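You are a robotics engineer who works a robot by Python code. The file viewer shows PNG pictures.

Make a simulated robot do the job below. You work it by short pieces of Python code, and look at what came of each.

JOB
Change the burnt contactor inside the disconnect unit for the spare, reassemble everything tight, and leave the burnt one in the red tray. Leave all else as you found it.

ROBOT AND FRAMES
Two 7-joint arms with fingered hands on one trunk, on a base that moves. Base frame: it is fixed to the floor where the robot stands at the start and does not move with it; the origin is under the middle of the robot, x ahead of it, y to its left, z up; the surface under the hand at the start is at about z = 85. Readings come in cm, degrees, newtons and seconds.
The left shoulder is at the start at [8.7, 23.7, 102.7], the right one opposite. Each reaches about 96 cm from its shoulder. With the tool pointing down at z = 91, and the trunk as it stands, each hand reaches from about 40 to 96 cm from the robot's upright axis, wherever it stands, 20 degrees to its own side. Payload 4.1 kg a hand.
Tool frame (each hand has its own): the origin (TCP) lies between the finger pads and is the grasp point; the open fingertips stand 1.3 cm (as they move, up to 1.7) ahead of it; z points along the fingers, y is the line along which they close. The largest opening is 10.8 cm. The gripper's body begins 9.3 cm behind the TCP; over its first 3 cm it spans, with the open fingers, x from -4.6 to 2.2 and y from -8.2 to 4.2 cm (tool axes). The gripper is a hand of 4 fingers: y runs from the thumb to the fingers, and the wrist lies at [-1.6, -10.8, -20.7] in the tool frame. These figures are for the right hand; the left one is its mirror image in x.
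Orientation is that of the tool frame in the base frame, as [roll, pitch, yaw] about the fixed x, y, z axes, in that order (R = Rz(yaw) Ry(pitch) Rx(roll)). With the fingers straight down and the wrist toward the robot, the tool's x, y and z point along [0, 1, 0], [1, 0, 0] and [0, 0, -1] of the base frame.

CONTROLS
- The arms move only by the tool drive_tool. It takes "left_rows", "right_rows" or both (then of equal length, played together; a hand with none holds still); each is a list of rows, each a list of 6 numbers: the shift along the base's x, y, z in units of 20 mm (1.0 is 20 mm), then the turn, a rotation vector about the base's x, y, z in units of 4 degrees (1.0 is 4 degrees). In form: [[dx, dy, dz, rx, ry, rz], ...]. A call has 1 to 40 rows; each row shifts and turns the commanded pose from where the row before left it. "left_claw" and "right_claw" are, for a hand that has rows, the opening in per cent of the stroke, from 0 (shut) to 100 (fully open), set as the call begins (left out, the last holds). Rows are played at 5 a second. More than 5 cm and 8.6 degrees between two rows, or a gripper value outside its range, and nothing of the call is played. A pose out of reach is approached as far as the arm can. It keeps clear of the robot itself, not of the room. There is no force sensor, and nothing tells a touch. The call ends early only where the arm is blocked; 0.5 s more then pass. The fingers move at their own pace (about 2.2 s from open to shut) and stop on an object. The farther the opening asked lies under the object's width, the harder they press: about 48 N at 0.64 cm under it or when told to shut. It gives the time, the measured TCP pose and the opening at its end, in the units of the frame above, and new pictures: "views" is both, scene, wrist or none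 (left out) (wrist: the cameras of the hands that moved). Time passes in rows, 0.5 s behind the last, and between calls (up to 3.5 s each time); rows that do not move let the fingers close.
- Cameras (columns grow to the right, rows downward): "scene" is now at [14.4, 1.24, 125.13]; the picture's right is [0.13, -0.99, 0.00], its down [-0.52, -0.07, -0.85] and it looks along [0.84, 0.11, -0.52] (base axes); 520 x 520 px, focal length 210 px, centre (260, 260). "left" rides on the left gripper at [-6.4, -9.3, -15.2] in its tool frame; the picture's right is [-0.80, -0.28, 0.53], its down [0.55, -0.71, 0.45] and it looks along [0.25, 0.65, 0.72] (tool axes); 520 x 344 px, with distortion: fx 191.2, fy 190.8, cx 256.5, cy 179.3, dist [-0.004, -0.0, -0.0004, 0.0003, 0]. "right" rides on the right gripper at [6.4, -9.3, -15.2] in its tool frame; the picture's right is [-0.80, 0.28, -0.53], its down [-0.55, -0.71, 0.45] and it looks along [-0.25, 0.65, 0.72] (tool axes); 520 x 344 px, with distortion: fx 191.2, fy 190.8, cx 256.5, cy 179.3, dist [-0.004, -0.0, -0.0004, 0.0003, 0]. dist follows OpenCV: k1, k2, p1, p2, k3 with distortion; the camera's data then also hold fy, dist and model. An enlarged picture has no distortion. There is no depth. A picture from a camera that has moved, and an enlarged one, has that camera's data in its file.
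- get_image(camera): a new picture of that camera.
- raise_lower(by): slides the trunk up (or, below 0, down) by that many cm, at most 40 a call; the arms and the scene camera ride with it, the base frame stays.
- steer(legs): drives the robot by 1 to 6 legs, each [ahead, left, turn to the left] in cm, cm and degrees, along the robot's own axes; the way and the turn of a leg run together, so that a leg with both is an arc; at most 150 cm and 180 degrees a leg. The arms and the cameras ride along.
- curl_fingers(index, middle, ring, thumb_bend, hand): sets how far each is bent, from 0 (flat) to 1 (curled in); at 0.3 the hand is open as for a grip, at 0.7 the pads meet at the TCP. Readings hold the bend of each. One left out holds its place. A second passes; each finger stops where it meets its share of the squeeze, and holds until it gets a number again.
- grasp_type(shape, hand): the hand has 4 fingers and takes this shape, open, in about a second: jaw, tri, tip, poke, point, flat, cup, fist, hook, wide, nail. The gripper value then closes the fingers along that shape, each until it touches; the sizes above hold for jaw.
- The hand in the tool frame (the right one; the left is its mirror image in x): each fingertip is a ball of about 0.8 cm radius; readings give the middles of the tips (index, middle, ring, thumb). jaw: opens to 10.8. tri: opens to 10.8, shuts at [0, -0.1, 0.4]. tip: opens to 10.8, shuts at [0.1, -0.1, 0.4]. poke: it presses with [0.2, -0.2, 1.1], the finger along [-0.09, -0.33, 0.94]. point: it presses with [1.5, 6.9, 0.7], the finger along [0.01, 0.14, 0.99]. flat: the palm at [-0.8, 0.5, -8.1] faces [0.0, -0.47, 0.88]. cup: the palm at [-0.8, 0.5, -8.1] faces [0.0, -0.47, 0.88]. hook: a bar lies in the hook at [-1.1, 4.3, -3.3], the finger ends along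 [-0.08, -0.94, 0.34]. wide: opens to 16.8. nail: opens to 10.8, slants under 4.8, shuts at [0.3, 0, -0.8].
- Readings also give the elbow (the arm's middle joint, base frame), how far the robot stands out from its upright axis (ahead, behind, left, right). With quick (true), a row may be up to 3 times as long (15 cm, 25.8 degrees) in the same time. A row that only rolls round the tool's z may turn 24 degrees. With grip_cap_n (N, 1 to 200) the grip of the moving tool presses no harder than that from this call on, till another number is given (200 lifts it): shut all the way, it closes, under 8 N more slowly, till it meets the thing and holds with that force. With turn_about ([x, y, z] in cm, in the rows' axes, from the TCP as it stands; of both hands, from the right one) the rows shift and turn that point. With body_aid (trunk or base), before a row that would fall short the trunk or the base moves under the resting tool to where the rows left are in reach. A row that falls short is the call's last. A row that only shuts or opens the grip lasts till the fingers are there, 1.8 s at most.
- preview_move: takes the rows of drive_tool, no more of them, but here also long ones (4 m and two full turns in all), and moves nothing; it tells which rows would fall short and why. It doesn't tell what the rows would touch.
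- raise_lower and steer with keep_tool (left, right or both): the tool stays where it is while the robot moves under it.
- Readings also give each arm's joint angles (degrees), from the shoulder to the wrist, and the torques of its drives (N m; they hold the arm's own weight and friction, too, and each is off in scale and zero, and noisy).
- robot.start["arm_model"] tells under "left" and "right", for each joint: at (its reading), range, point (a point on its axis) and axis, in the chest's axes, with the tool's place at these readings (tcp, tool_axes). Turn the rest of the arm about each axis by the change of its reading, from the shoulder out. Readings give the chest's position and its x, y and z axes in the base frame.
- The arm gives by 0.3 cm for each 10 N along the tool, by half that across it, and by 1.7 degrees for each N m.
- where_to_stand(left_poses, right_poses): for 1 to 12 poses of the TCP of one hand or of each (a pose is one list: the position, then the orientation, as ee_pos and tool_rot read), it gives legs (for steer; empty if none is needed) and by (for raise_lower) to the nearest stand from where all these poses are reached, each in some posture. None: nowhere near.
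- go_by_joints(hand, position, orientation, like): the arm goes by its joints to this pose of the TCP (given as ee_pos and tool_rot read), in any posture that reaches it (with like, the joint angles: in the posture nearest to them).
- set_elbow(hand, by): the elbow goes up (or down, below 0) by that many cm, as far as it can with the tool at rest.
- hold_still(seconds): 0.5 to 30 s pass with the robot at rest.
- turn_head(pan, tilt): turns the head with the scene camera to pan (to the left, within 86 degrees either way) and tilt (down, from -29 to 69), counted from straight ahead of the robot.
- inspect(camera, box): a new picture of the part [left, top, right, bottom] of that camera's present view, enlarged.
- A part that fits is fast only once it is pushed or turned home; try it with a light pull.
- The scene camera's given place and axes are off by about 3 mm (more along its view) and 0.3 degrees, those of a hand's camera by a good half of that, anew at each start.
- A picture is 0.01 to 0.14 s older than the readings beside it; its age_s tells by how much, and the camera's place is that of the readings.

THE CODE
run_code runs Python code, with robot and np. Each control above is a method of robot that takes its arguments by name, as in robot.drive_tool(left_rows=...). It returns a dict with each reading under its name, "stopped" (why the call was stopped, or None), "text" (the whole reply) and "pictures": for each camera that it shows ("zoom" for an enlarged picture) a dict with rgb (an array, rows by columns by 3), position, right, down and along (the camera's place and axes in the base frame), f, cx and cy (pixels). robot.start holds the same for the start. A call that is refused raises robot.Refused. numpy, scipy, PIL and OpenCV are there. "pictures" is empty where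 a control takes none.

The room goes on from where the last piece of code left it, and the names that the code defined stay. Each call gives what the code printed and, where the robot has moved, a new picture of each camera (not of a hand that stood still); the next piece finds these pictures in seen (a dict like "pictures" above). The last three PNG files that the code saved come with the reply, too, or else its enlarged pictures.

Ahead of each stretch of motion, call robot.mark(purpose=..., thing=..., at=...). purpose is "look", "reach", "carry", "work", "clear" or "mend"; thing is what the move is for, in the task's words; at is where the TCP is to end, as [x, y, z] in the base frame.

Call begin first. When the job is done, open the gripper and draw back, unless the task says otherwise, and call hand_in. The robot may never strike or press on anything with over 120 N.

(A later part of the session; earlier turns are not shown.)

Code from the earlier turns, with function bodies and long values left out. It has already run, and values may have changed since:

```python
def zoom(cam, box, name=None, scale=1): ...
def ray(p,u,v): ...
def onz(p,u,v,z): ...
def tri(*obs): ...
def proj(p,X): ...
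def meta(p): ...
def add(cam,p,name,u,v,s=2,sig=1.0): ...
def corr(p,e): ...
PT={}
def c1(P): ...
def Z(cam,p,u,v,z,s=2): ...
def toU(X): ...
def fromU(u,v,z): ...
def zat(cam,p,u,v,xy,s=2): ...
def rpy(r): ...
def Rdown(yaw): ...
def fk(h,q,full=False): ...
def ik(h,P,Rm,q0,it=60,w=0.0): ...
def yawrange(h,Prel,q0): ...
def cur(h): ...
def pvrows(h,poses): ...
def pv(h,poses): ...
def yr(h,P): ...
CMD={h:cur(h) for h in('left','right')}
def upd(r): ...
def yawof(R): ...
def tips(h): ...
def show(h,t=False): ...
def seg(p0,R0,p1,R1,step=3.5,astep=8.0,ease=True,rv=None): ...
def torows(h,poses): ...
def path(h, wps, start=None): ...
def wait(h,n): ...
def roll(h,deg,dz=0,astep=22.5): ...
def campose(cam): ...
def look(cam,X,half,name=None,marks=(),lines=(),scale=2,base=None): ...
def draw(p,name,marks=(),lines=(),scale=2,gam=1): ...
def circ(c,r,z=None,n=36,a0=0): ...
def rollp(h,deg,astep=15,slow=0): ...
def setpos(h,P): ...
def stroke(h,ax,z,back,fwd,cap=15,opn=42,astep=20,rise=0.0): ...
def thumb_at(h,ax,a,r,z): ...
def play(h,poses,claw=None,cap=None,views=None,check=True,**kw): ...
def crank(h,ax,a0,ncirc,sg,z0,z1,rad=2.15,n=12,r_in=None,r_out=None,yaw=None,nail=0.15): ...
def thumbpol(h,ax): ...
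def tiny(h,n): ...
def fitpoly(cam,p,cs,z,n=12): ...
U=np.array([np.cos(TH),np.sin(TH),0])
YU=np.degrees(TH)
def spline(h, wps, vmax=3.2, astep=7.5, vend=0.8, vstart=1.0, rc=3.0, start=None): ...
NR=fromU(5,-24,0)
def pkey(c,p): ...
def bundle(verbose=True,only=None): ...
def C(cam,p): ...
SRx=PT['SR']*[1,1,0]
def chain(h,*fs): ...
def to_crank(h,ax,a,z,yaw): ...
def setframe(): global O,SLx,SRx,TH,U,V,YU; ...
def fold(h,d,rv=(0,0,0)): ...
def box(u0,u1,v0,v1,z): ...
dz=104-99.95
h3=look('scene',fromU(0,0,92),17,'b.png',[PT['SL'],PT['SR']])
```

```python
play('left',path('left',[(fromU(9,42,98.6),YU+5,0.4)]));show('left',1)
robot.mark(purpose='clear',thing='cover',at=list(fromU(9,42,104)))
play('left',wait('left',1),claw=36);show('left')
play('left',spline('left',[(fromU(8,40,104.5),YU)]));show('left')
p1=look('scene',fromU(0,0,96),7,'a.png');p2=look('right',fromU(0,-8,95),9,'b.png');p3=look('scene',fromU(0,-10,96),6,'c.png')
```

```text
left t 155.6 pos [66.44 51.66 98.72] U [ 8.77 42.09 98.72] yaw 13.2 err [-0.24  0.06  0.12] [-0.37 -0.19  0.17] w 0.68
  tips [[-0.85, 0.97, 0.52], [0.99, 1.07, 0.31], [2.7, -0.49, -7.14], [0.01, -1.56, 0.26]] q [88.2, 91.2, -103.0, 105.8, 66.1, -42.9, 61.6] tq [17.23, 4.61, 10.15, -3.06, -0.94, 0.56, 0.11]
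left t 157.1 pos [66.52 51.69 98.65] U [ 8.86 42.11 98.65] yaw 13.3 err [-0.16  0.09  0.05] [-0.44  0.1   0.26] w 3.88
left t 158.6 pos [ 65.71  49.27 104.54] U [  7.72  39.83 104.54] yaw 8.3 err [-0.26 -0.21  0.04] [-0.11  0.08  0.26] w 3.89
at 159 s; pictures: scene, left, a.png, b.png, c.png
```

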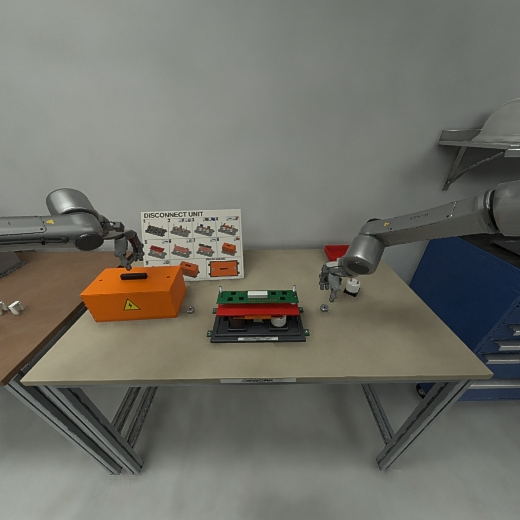

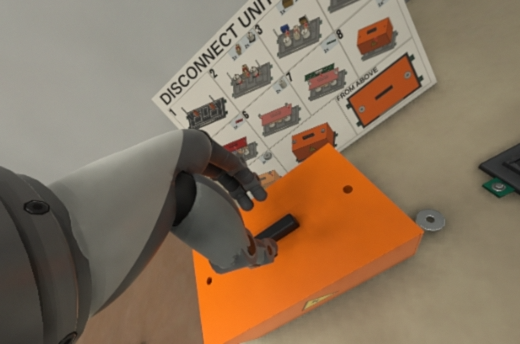

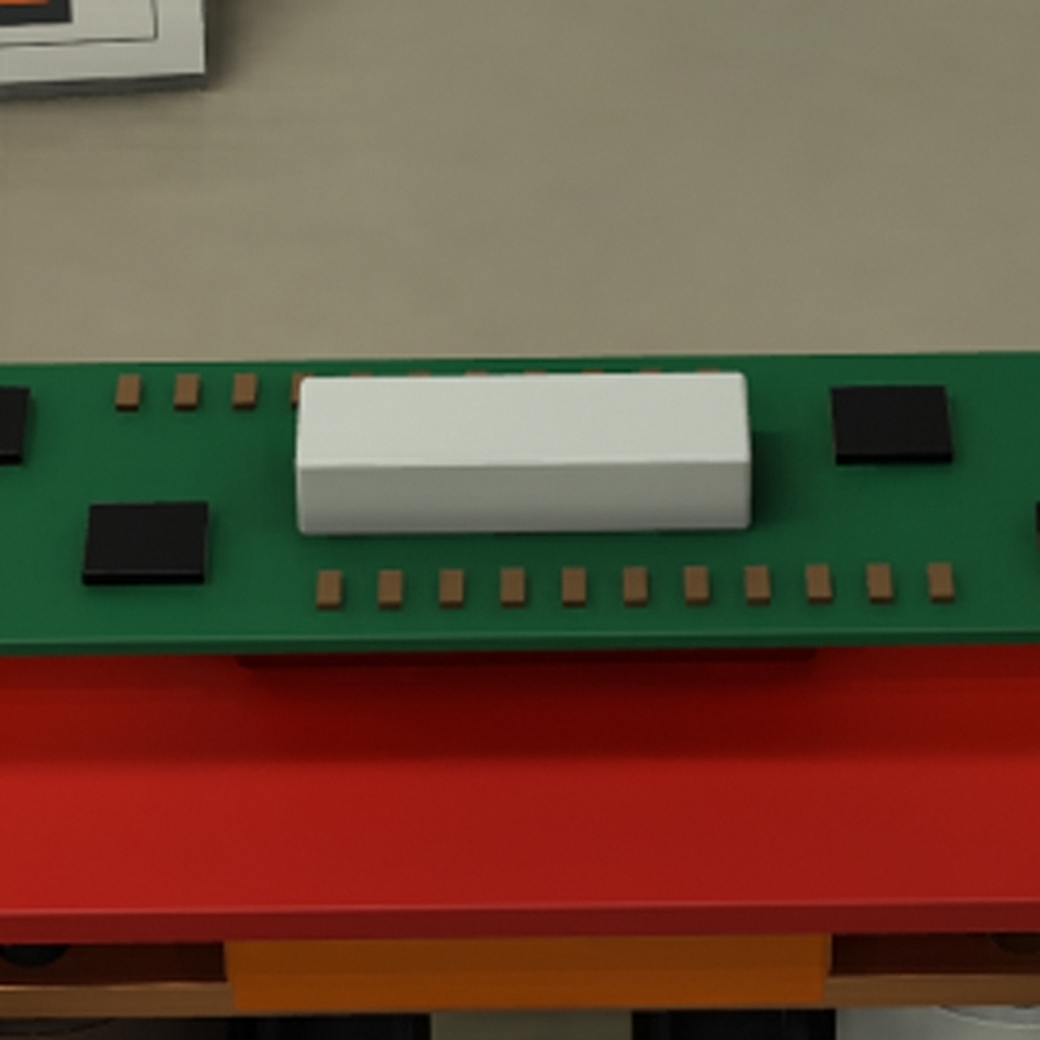

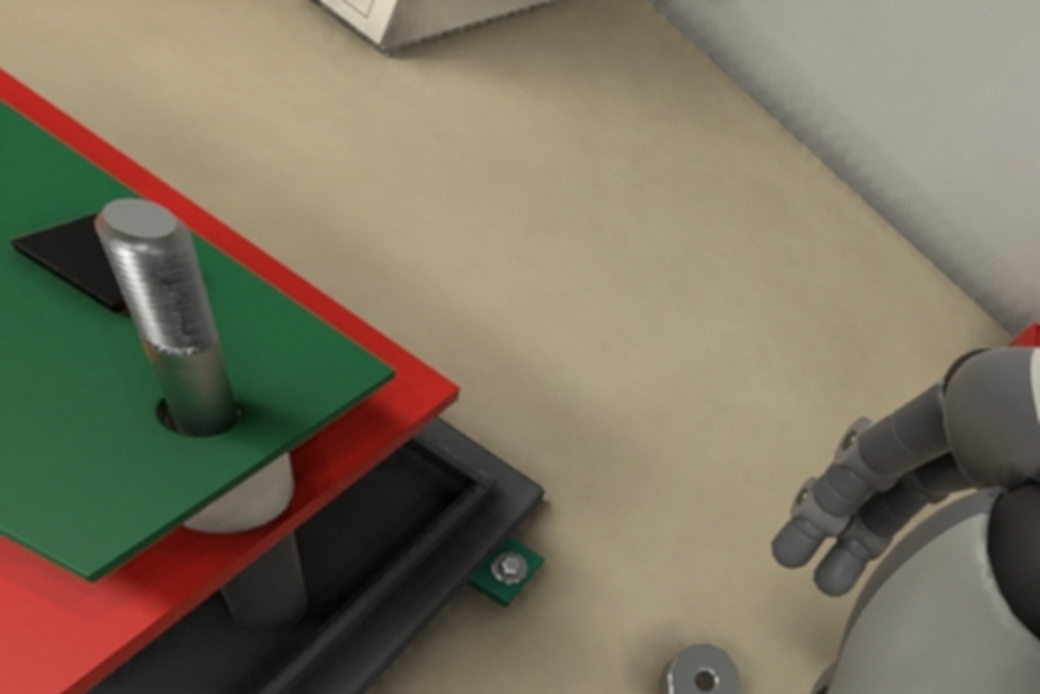

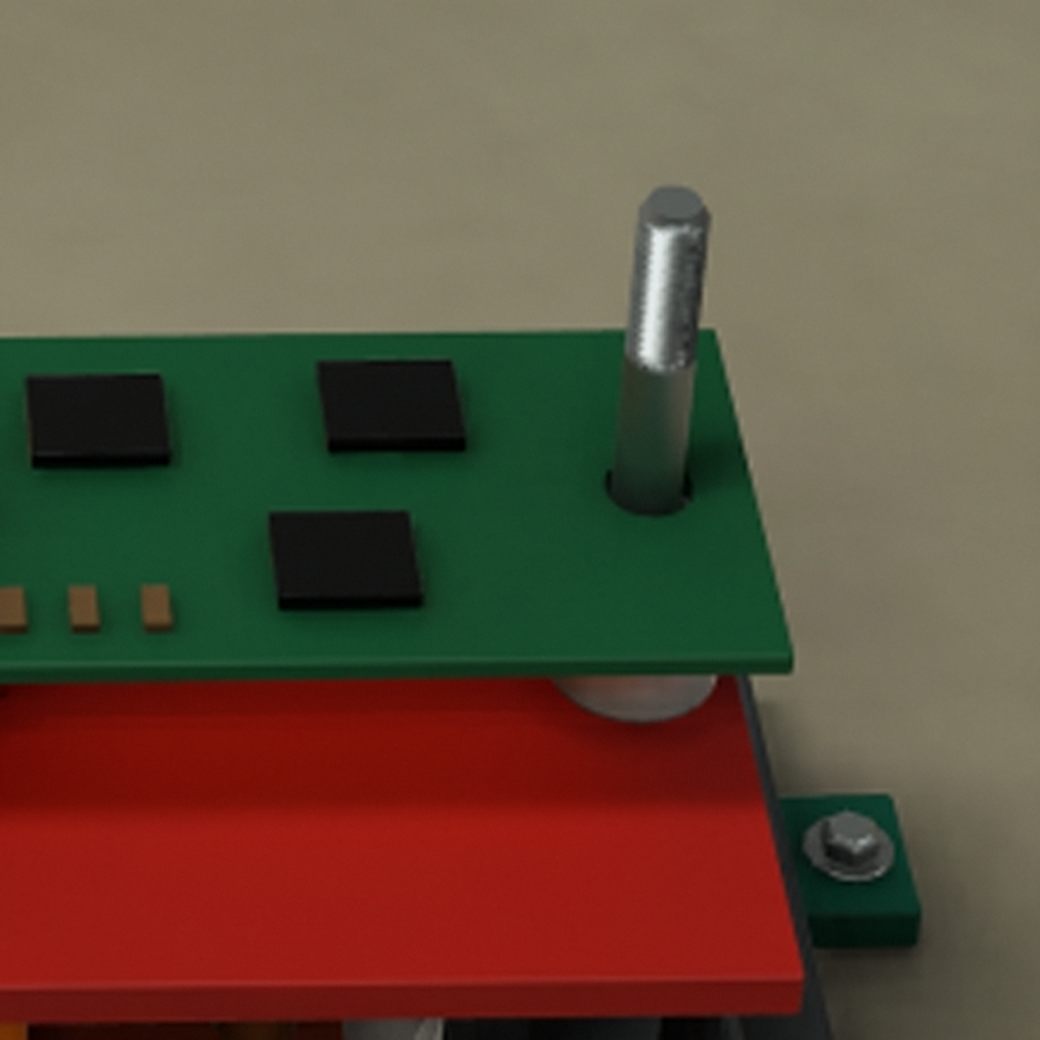

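```python
def T(*o): return tri(*[(C(p['cam'],p),u/2,v/2) for p,u,v in o])
def TU(*o):
    X,e=T(*o);return toU(X),e
def ZU(p,u,v,z): return toU(Z(p['cam'],p,u,v,z))
def atu(p,u,v,uu):
    o,d=ray(C(p['cam'],p),u/2,v/2);t=(uu-toU(o)[0])/(d@U);return toU(o+t*d)
print('pcb FR',TU((p3,793,654),(p2,90,577)),'BR',TU((p3,714,329),(p2,394,371)),'hole',TU((p3,649,488),(p2,199,413)))
print('hole on axis',atu(p3,649,488,0))
zp=atu(p3,649,488,0)[2]
print('pcb',ZU(p3,793,654,zp),ZU(p3,714,329,zp),ZU(h3,113,484,zp),ZU(h3,142,365,zp),'thick',atu(p3,792,671,ZU(p3,793,654,zp)[0]))
b0=ZU(p1,300,535,zp);b1=ZU(p1,750,528,zp);print('block base',b0,b1);t=atu(p1,523,462,b0[0]);print('top',t,ZU(p1,300,379,t[2]),ZU(p1,746,372,t[2]))
for z in (93.6,93.8,94.0,94.2): print(z,ZU(p3,803,974,z),ZU(p2,459,388,z))
```

```text
pcb FR (array([ -2.87, -12.34,  96.58]), [0.01, 0.01]) BR (array([  2.54, -12.34,  96.65]), [0.0, 0.0]) hole (array([ -0.17, -11.17,  96.61]), [0.01, 0.01])
hole on axis [  0.   -11.21  96.45]
pcb [ -2.74 -12.39  96.45] [  2.78 -12.39  96.45] [-2.79 12.35 96.45] [ 2.79 12.33 96.45] thick [ -2.74 -12.4   96.2 ]
block base [-0.81  2.98 96.45] [-0.78 -3.01 96.45]
top [-0.81 -0.   97.67] [ 0.93  3.   97.67] [ 0.96 -3.01 97.67]
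93.6 [ -4.71 -12.42  93.6 ] [  5.04 -12.19  93.6 ]
93.8 [ -4.9  -12.37  93.8 ] [  4.91 -12.27  93.8 ]
94.0 [ -5.1  -12.32  94.  ] [  4.78 -12.34  94.  ]
94.2 [ -5.29 -12.27  94.2 ] [  4.65 -12.42  94.2 ]
at 159 s; pictures: none, as the robot has not moved
```

```python
robot.mark(purpose='reach',thing='circuit board',at=list(fromU(0,0,97.8)))
play('right',spline('right',[(NR+[0,0,106],),(fromU(0,0,106),YU),(fromU(0,0,100.2),)],rc=3.5),claw=32);show('right',1)
h1=look('right',fromU(0,0,97),6,'a.png',[],[box(-.85,.9,-3,3,97.7),box(-.85,.9,-3,3,96.48)])
h2=look('right',PT['SL']-[0,0,2],5,'b.png',[PT['SL'],fromU(0,11.2,96.48)])
h3=look('scene',fromU(0,0,97),6,'c.png',tips('right')[[0,1,3]])
```

```text
right t 162.4 pos [ 63.56   8.85 100.23] U [ -0.06   0.11 100.23] yaw 8.0 err [-0.08  0.1   0.03] [ 0.09  0.11 -0.03] w 3.47
  tips [[0.91, 2.47, 0.44], [-0.98, 2.52, 0.44], [-2.69, -0.78, -6.02], [-0.17, -2.55, 0.26]] q [124.5, 24.9, -118.4, 85.3, -87.7, 42.6, -99.1] tq [21.34, 8.5, 6.61, -4.55, 0.19, 0.05, -0.19]
at 162 s; pictures: scene, right, a.png, b.png, c.png
```

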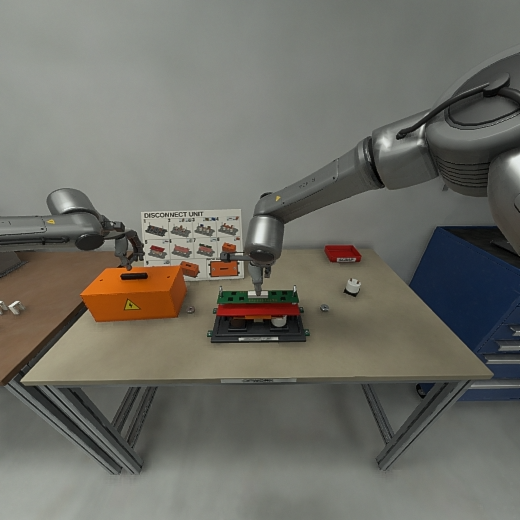

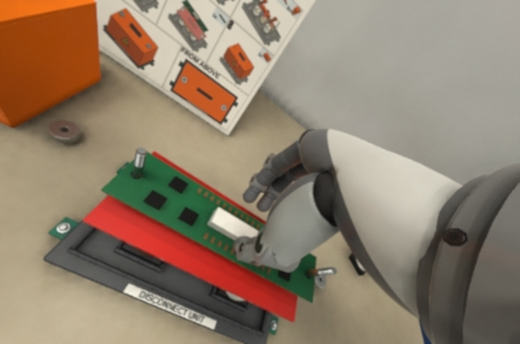

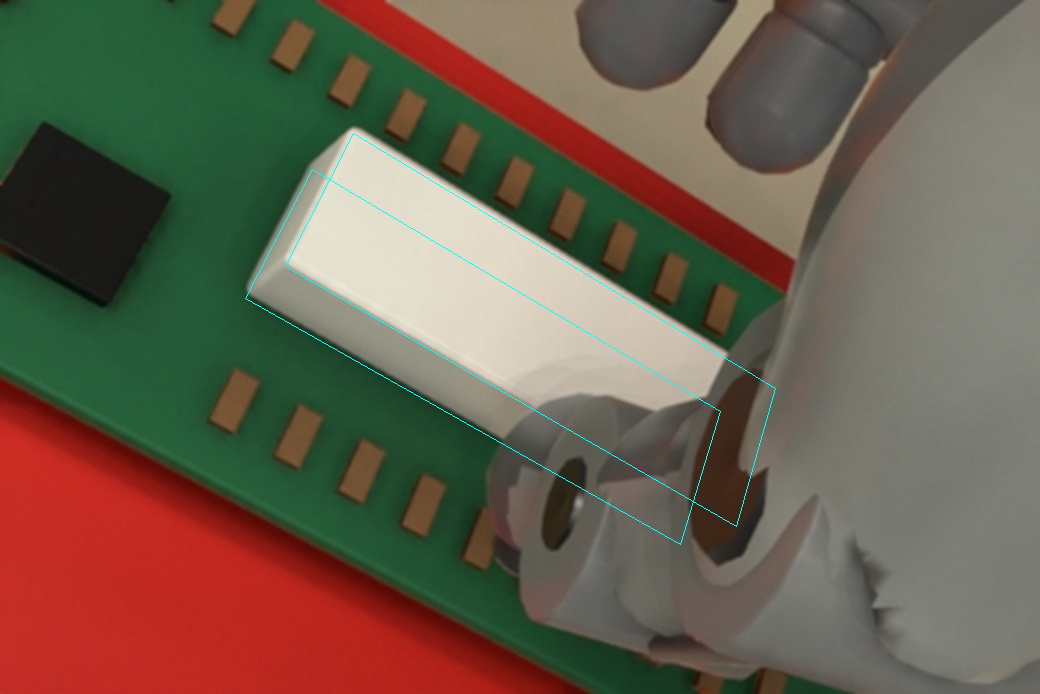

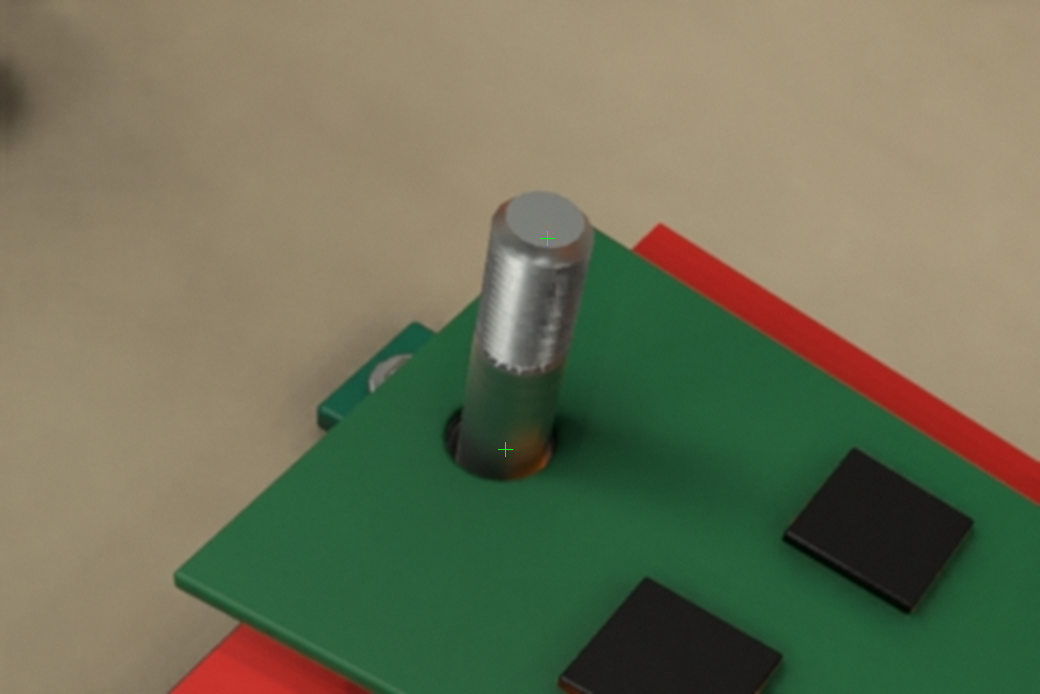

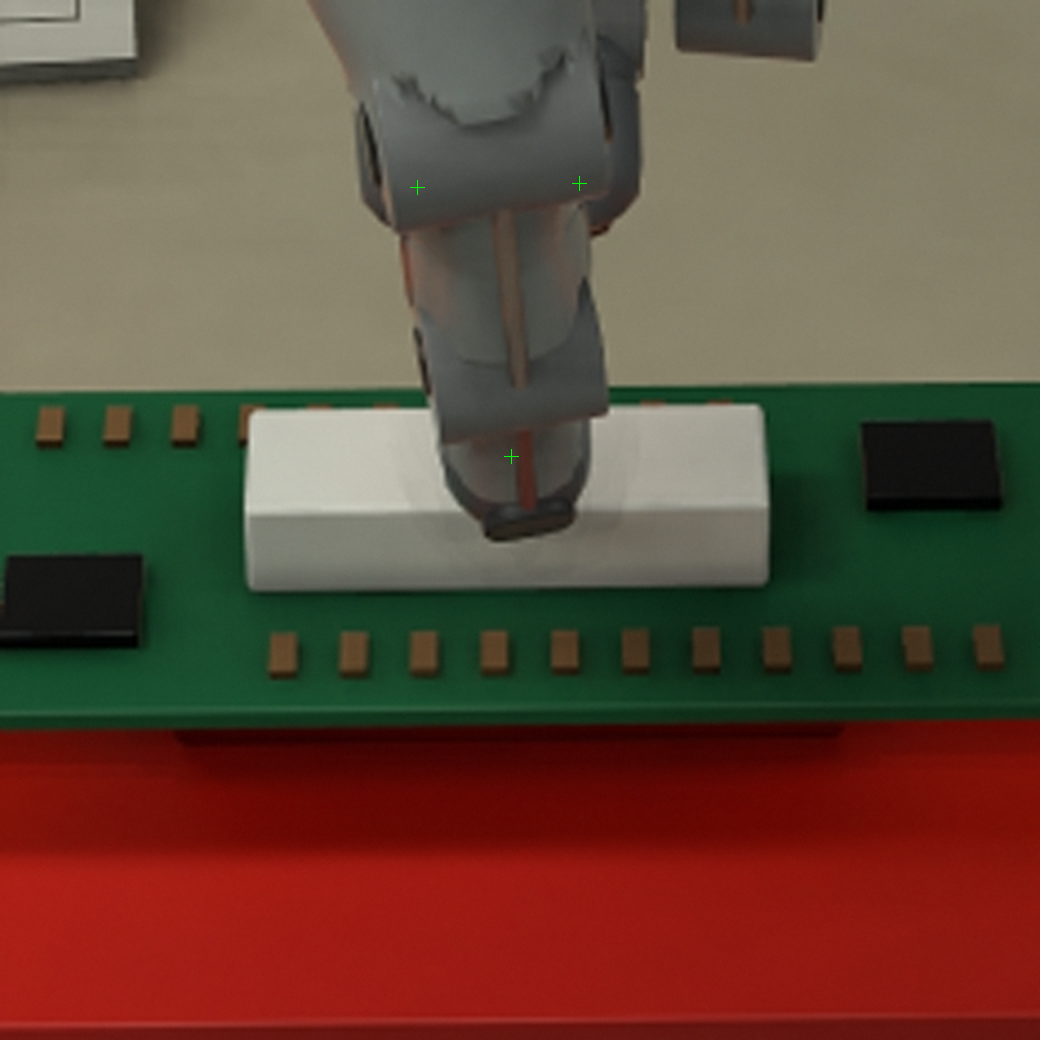

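```python
add('right',h2,'SL',544,219,sig=2)
play('right',spline('right',[(fromU(0.06,0,97.75),)],vend=0.45));show('right')
play('right',wait('right',1),claw=12,cap=20);show('right',1)
robot.mark(purpose='carry',thing='circuit board',at=list(fromU(-12,-36,86.7)))
play('right',spline('right',[(fromU(0.06,0,99.5),)],vstart=0.35,vmax=0.6,vend=0.5));show('right',1)
dz=1.75
h1=look('right',fromU(0,0,98.5),6,'a.png',[],[box(-.85,.9,-3,3,97.7+dz)])
h3=look('scene',fromU(0,0,97),15,'c.png',[],[box(-2.77,2.77,-12.37,12.37,96.48+dz)])
```

```text
right t 163.4 pos [63.88  8.73 97.67] U [ 0.24 -0.06 97.67] yaw 8.0 err [ 0.18 -0.03 -0.08] [-0.   -0.   -0.04] w 3.46
right t 164.1 pos [63.89  8.72 97.64] U [ 0.25 -0.07 97.64] yaw 7.9 err [ 0.19 -0.04 -0.11] [ 0.09  0.11 -0.13] w 2.82
  tips [[1.03, 2.35, 0.51], [-0.92, 1.9, 0.33], [-2.69, -0.78, -6.02], [0.01, -1.94, 0.37]] q [123.3, 22.9, -120.2, 85.1, -90.0, 40.8, -95.9] tq [20.28, 8.38, 6.65, -3.55, 0.27, -0.08, -0.39]
right t 165.5 pos [63.84  8.81 99.55] U [ 0.21  0.03 99.55] yaw 7.9 err [0.14 0.05 0.05] [-0.01  0.1  -0.14] w 2.27
  tips [[0.83, 1.77, 0.29], [-0.93, 1.49, 0.24], [-2.73, -0.44, -7.04], [-0.03, -1.37, 0.14]] q [124.2, 24.1, -119.1, 85.2, -88.3, 42.0, -98.1] tq [23.04, 8.41, 8.16, -6.16, 0.16, -0.67, -0.14]
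at 166 s; pictures: scene, right, a.png, c.png
```

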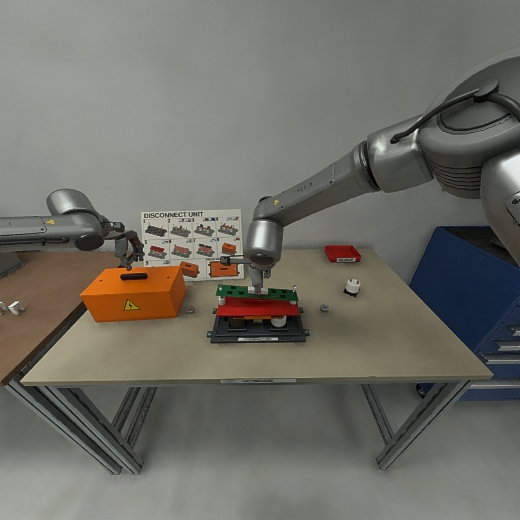

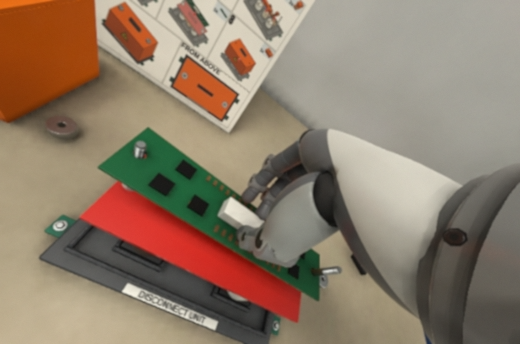

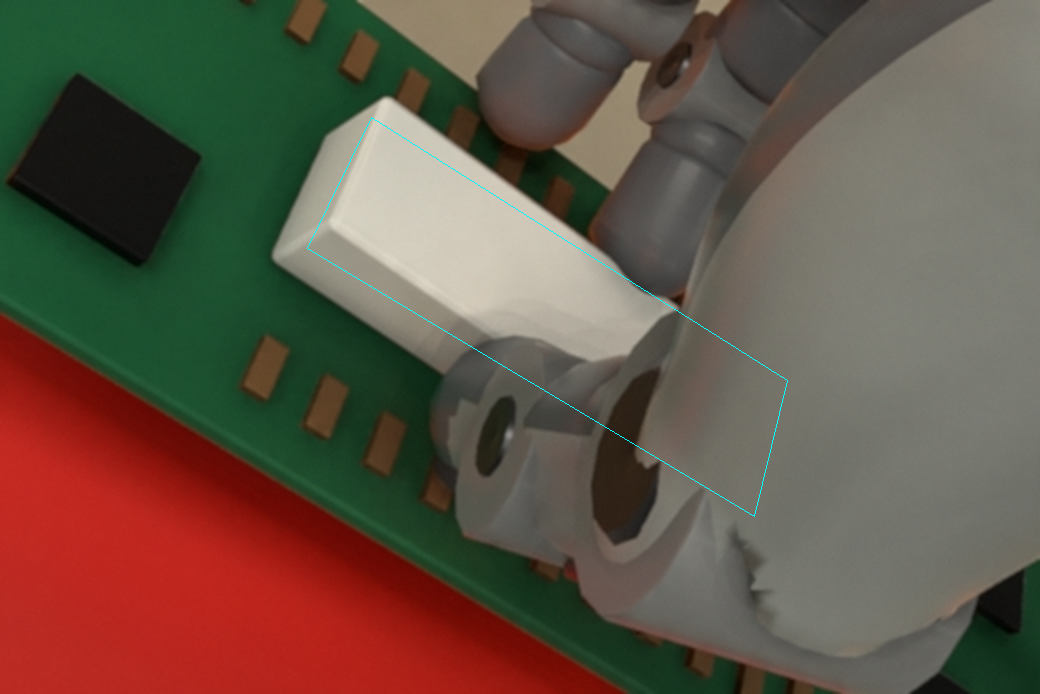

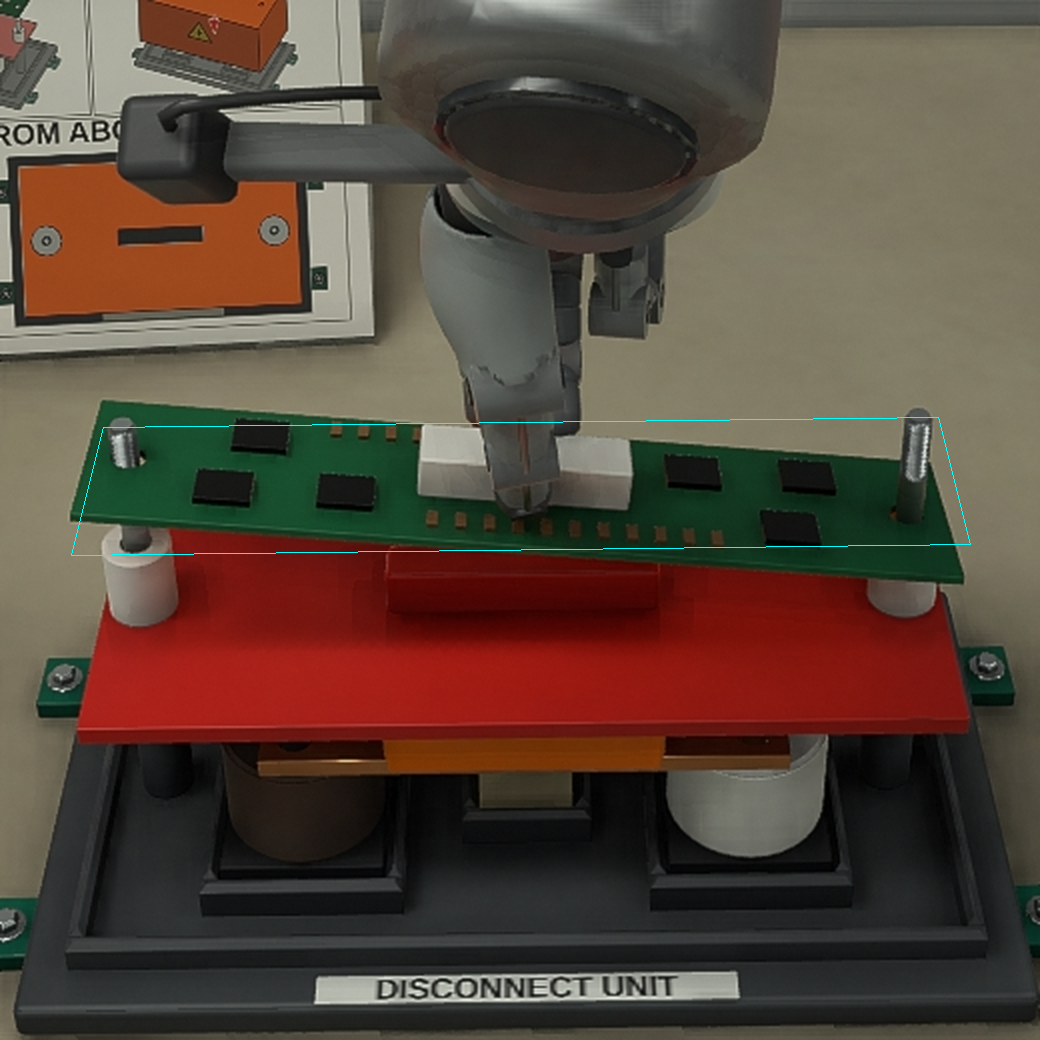

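```python
robot.mark(purpose='mend',thing='circuit board',at=list(fromU(0,0,97.95)))
fold('right',[0.1,0.02,-0.02])
play('right',spline('right',[(fromU(0.03,0,97.95),)],vstart=0.45,vmax=0.6,vend=0.4));show('right',1)
play('right',wait('right',1),claw=24);show('right',1)
h1=look('right',fromU(0,0,97.5),5,'a.png',tips('right')[[0,1,3]],[box(-.85,.9,-3,3,97.7)])
h3=look('scene',fromU(0,0,97),15,'c.png',[],[box(-2.77,2.77,-12.37,12.37,96.48)])
h2=look('left',fromU(0,0,97.5),6,'b.png')
```

```text
right t 166.6 pos [63.66  8.97 99.07] U [ 0.05  0.21 99.07] yaw 7.9 err [-0.01  0.21  1.12] [ 0.31 -0.06 -0.14] w 1.22
  tips [[0.96, 1.4, 0.41], [-0.97, 1.54, 0.53], [-2.7, -0.7, -6.01], [0.15, -0.66, 0.09]] q [123.6, 23.6, -119.3, 85.1, -89.4, 41.4, -96.8] tq [11.02, 3.66, 3.3, 1.53, 0.81, 0.8, -0.59]
right t 167.6 pos [63.69  8.78 98.18] U [ 0.06  0.02 98.18] yaw 7.9 err [0.02 0.02 0.23] [-0.   -0.   -0.14] w 2.73
  tips [[0.86, 1.98, 0.38], [-1.04, 2.09, 0.35], [-2.7, -0.7, -6.01], [-0.07, -2.2, 0.32]] q [123.4, 23.3, -119.7, 85.5, -90.1, 41.2, -95.9] tq [20.61, 8.99, 7.41, -4.41, 0.17, 0.05, -0.36]
at 168 s; pictures: scene, right, a.png, c.png, b.png
```

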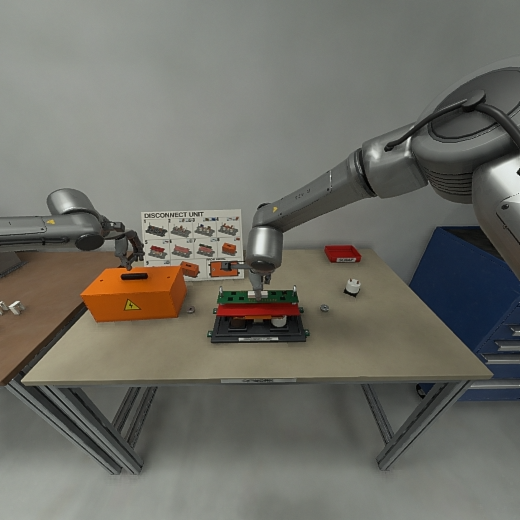

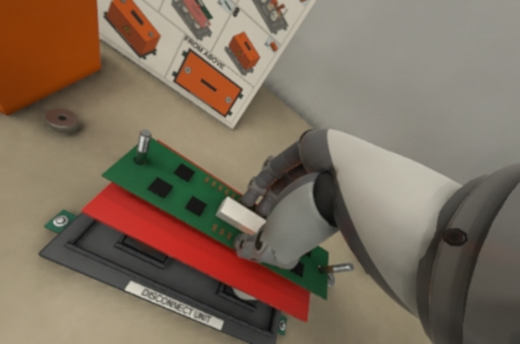

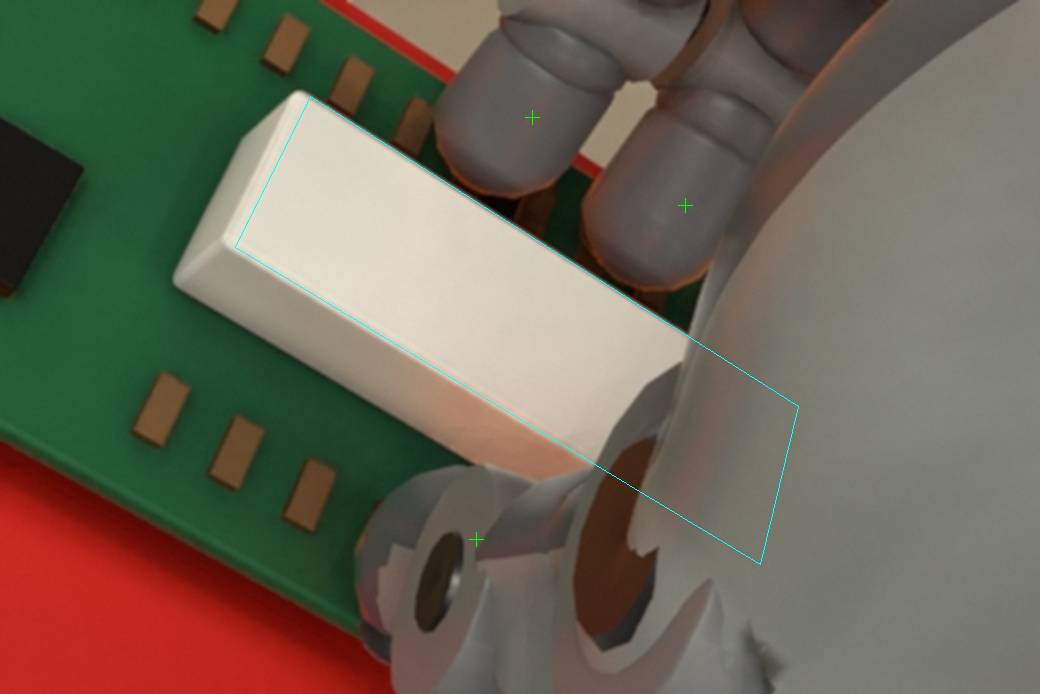

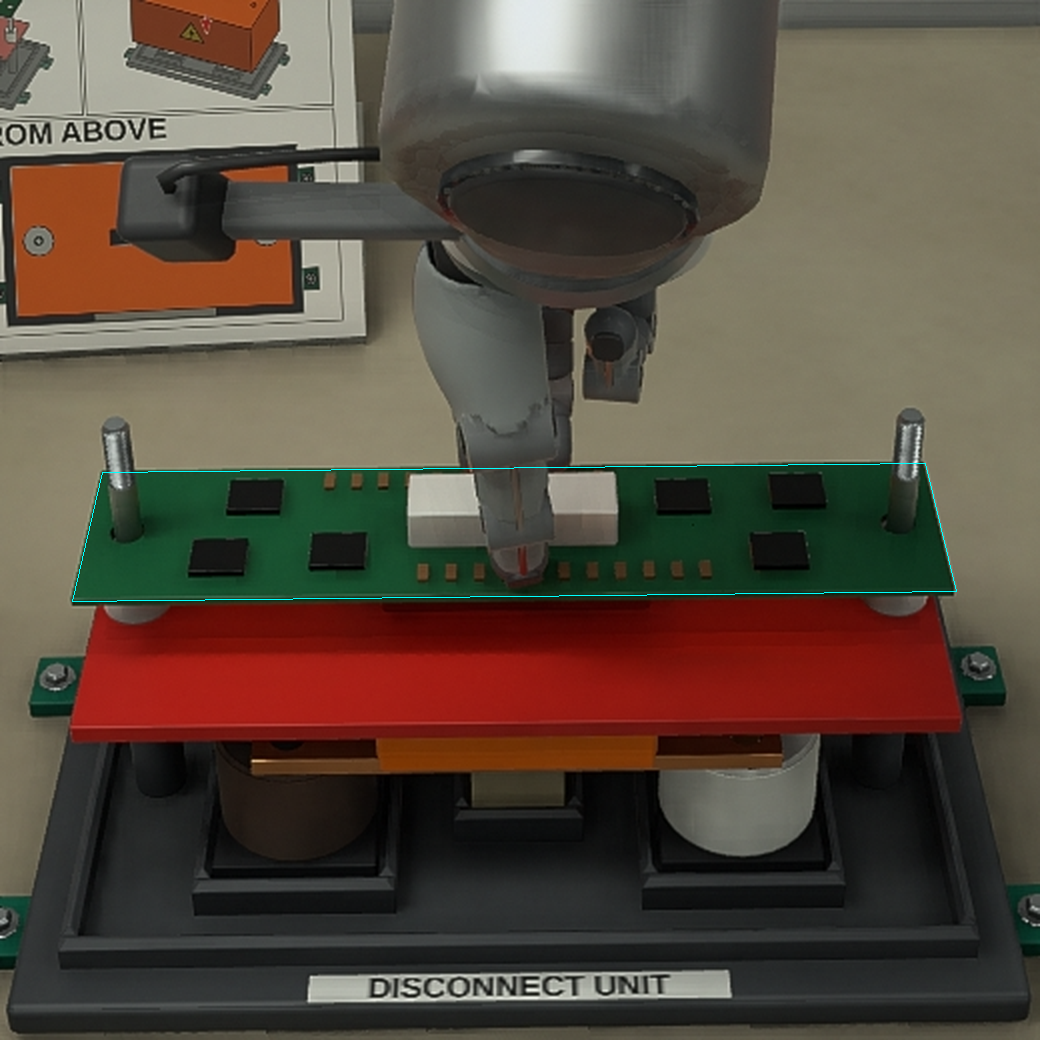

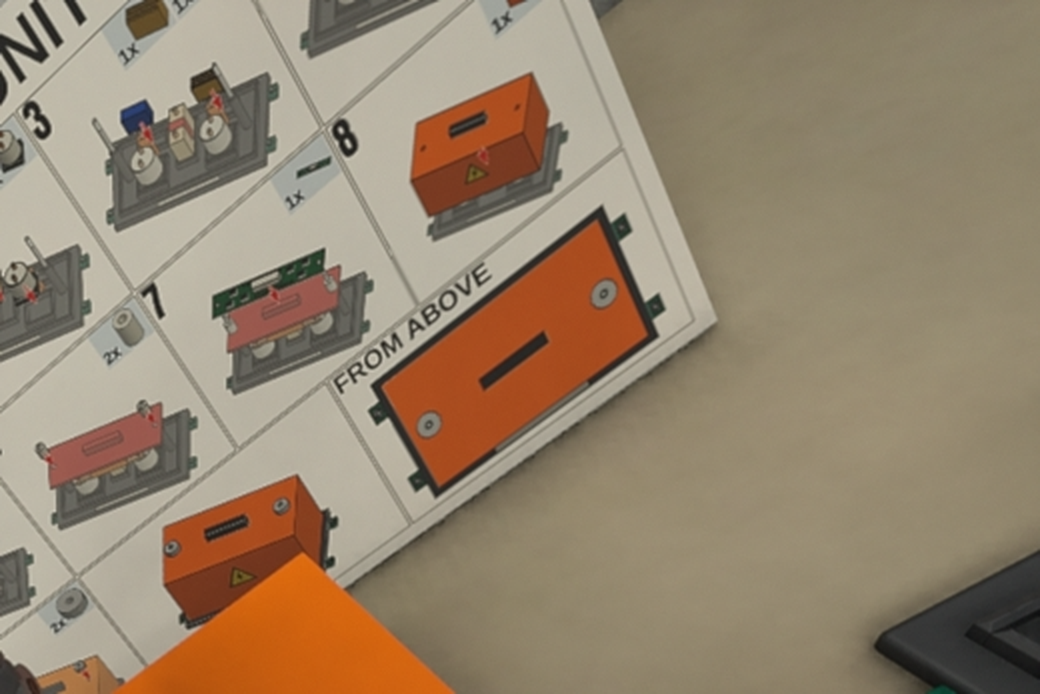

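```python
robot.mark(purpose='clear',thing='circuit board',at=list(fromU(2,-23,104)))
play('right',spline('right',[(fromU(0.03,0,105),),(fromU(2,-23,104),)],rc=2.5),claw=34);show('right')
robot.mark(purpose='reach',thing='circuit board',at=list(fromU(0,0,96.6)))
play('left',spline('left',[(fromU(0,0,106.5),YU),(fromU(0,0,99.6),)],rc=3.0),claw=66);show('left',1)
h1=look('left',fromU(0,0,96.5),7,'a.png',tips('left')[[0,1,3]],[box(-2.77,2.77,-12.37,12.37,96.48)])
h2=look('left',PT['SR']-[0,0,2],5,'b.png',[PT['SR']])
h3=look('right',PT['SR']-[0,0,2],5,'c.png',[PT['SR']])
```

```text
right t 170.5 pos [ 68.5  -13.71 104.27] U [  1.68 -22.92 104.27] yaw 7.9 err [-0.33  0.03  0.27] [ 0.1   0.01 -0.14] w 3.44
left t 175.4 pos [63.55  8.7  99.37] U [-0.09 -0.04 99.37] yaw 8.3 err [-0.09 -0.05 -0.23] [-0.03  0.2   0.26] w 7.08
  tips [[-0.9, 4.25, 0.46], [1.05, 4.31, 0.37], [2.62, -0.79, -5.86], [0.43, -4.32, 0.31]] q [99.7, 52.2, -98.8, 122.7, 57.2, -73.7, 108.6] tq [21.38, 5.13, 9.23, -2.23, -1.31, -0.3, 0.07]
at 175 s; pictures: scene, right, left, a.png, b.png, c.png
```

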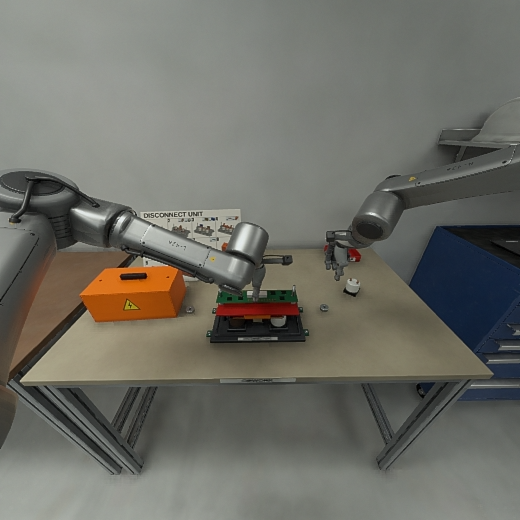

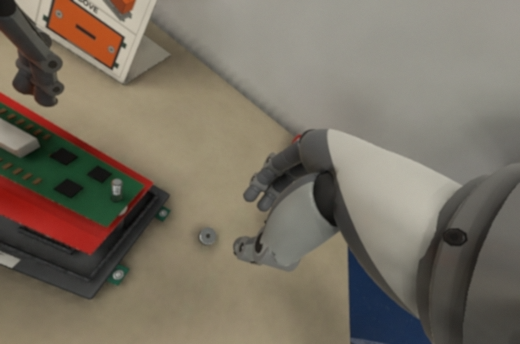

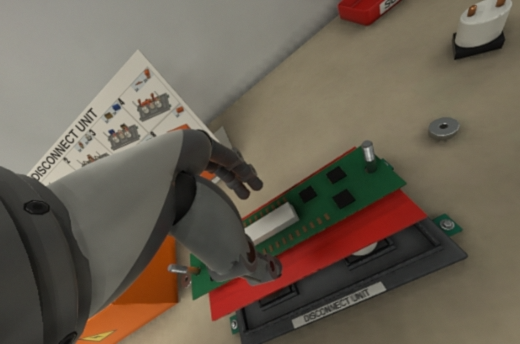

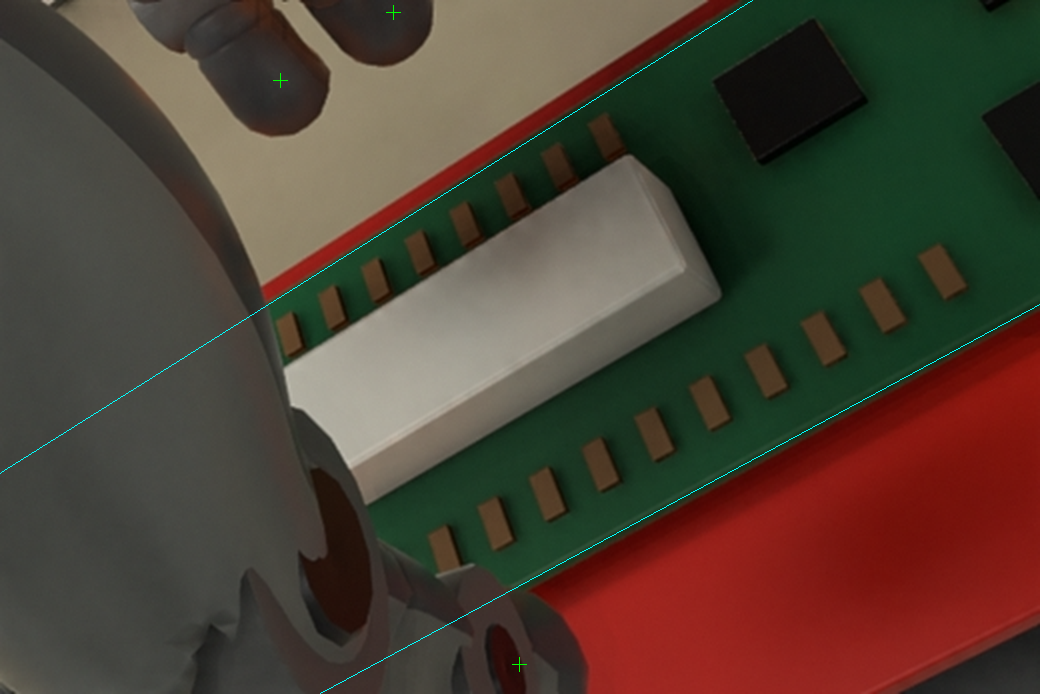

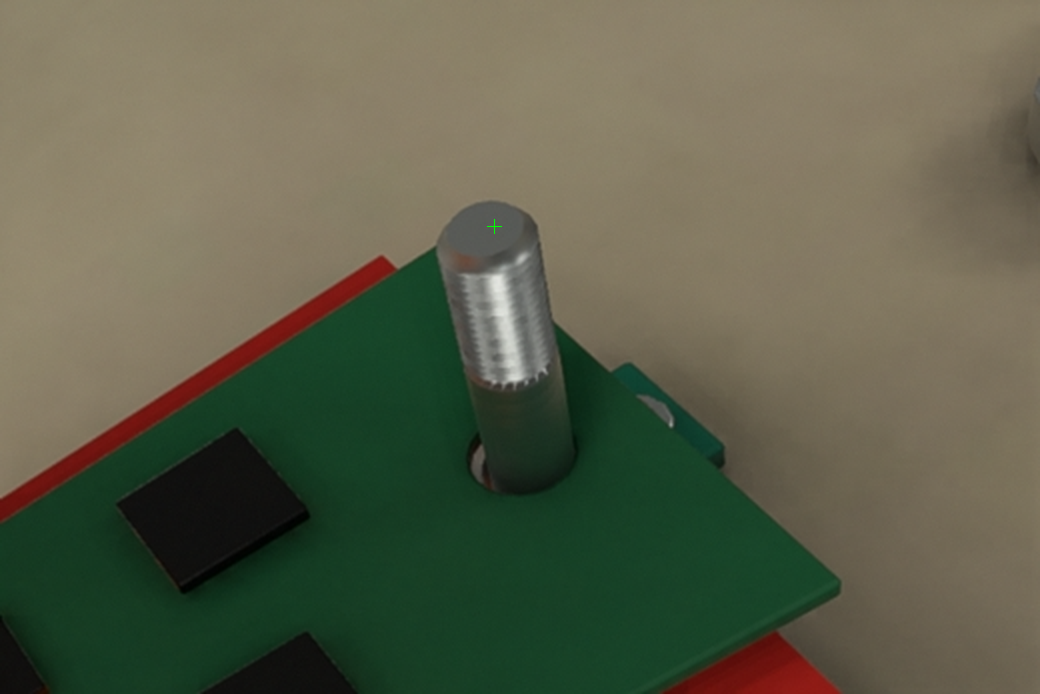

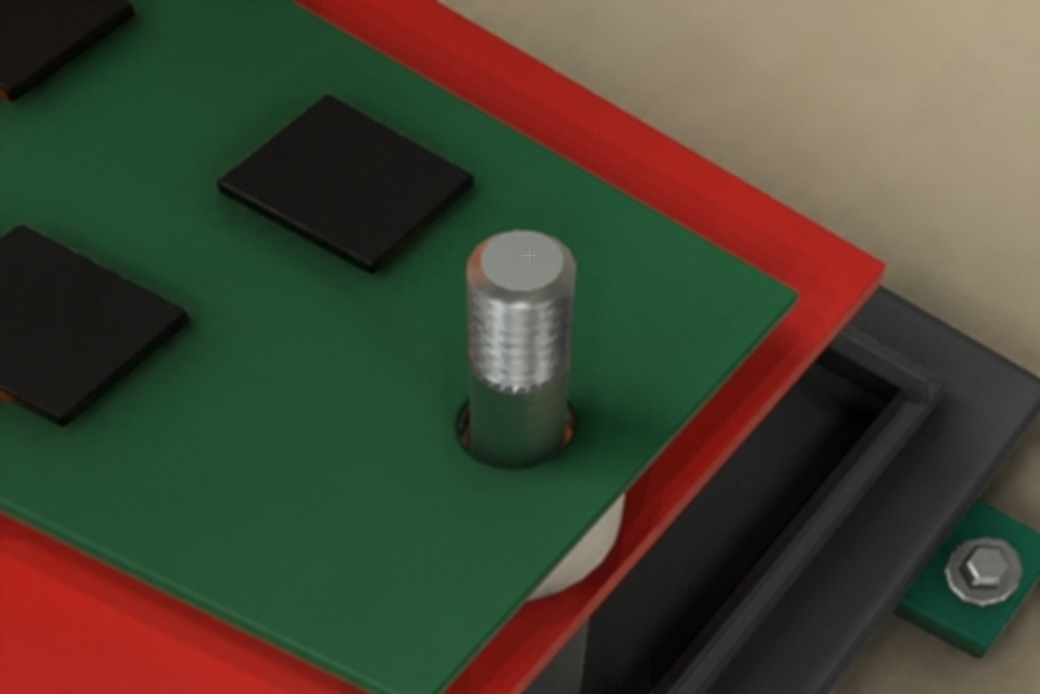

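```python
add('left',h2,'SR',490,226,sig=2);add('right',h3,'SR',522,260,sig=2)
play('left',spline('left',[(fromU(0.03,0.02,96.7),YU-0.15)],vend=0.5));show('left')
play('left',wait('left',4),claw=46,cap=14);show('left',1)
zg=cur('left')[0][2]
robot.mark(purpose='carry',thing='circuit board',at=list(fromU(-6,34,106)))
play('left',spline('left',[(fromU(0.03,0.02,98.2),)],vstart=0.35,vmax=0.6,vend=0.5));show('left',1)
dz=1.5
h1=look('left',fromU(0,0,98),7,'a.png',tips('left')[[0,1,3]],[box(-2.77,2.77,-12.37,12.37,96.48+dz)])
h3=look('scene',fromU(0,0,97),15,'c.png',[],[box(-2.77,2.77,-12.37,12.37,96.48+dz)])
```

```text
left t 176.7 pos [63.68  8.62 96.51] U [ 0.02 -0.14 96.51] yaw 8.3 err [ 0.02 -0.16 -0.19] [-0.03  0.2   0.41] w 7.08
left t 178.8 pos [63.47  8.41 96.54] U [-0.21 -0.32 96.54] yaw 8.3 err [-0.19 -0.37 -0.16] [-0.03  0.2   0.41] w 4.65
  tips [[-0.86, 2.99, 0.36], [0.92, 2.89, 0.36], [2.68, -0.62, -6.76], [0.34, -3.4, 0.35]] q [97.2, 50.6, -100.7, 121.9, 53.4, -72.8, 110.7] tq [22.75, 6.78, 9.54, -3.29, -1.65, -0.49, 0.07]
left t 180.0 pos [63.59  8.68 98.06] U [-0.06 -0.07 98.06] yaw 8.3 err [-0.07 -0.1  -0.14] [-0.03  0.2   0.41] w 5.01
  tips [[-0.97, 3.29, 0.41], [0.87, 3.32, 0.42], [2.71, -0.78, -5.95], [0.27, -3.44, 0.34]] q [98.5, 51.4, -99.6, 122.4, 55.4, -73.4, 109.6] tq [22.54, 5.83, 9.32, -3.17, -1.58, -0.39, 0.04]
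at 180 s; pictures: scene, left, a.png, c.png
```

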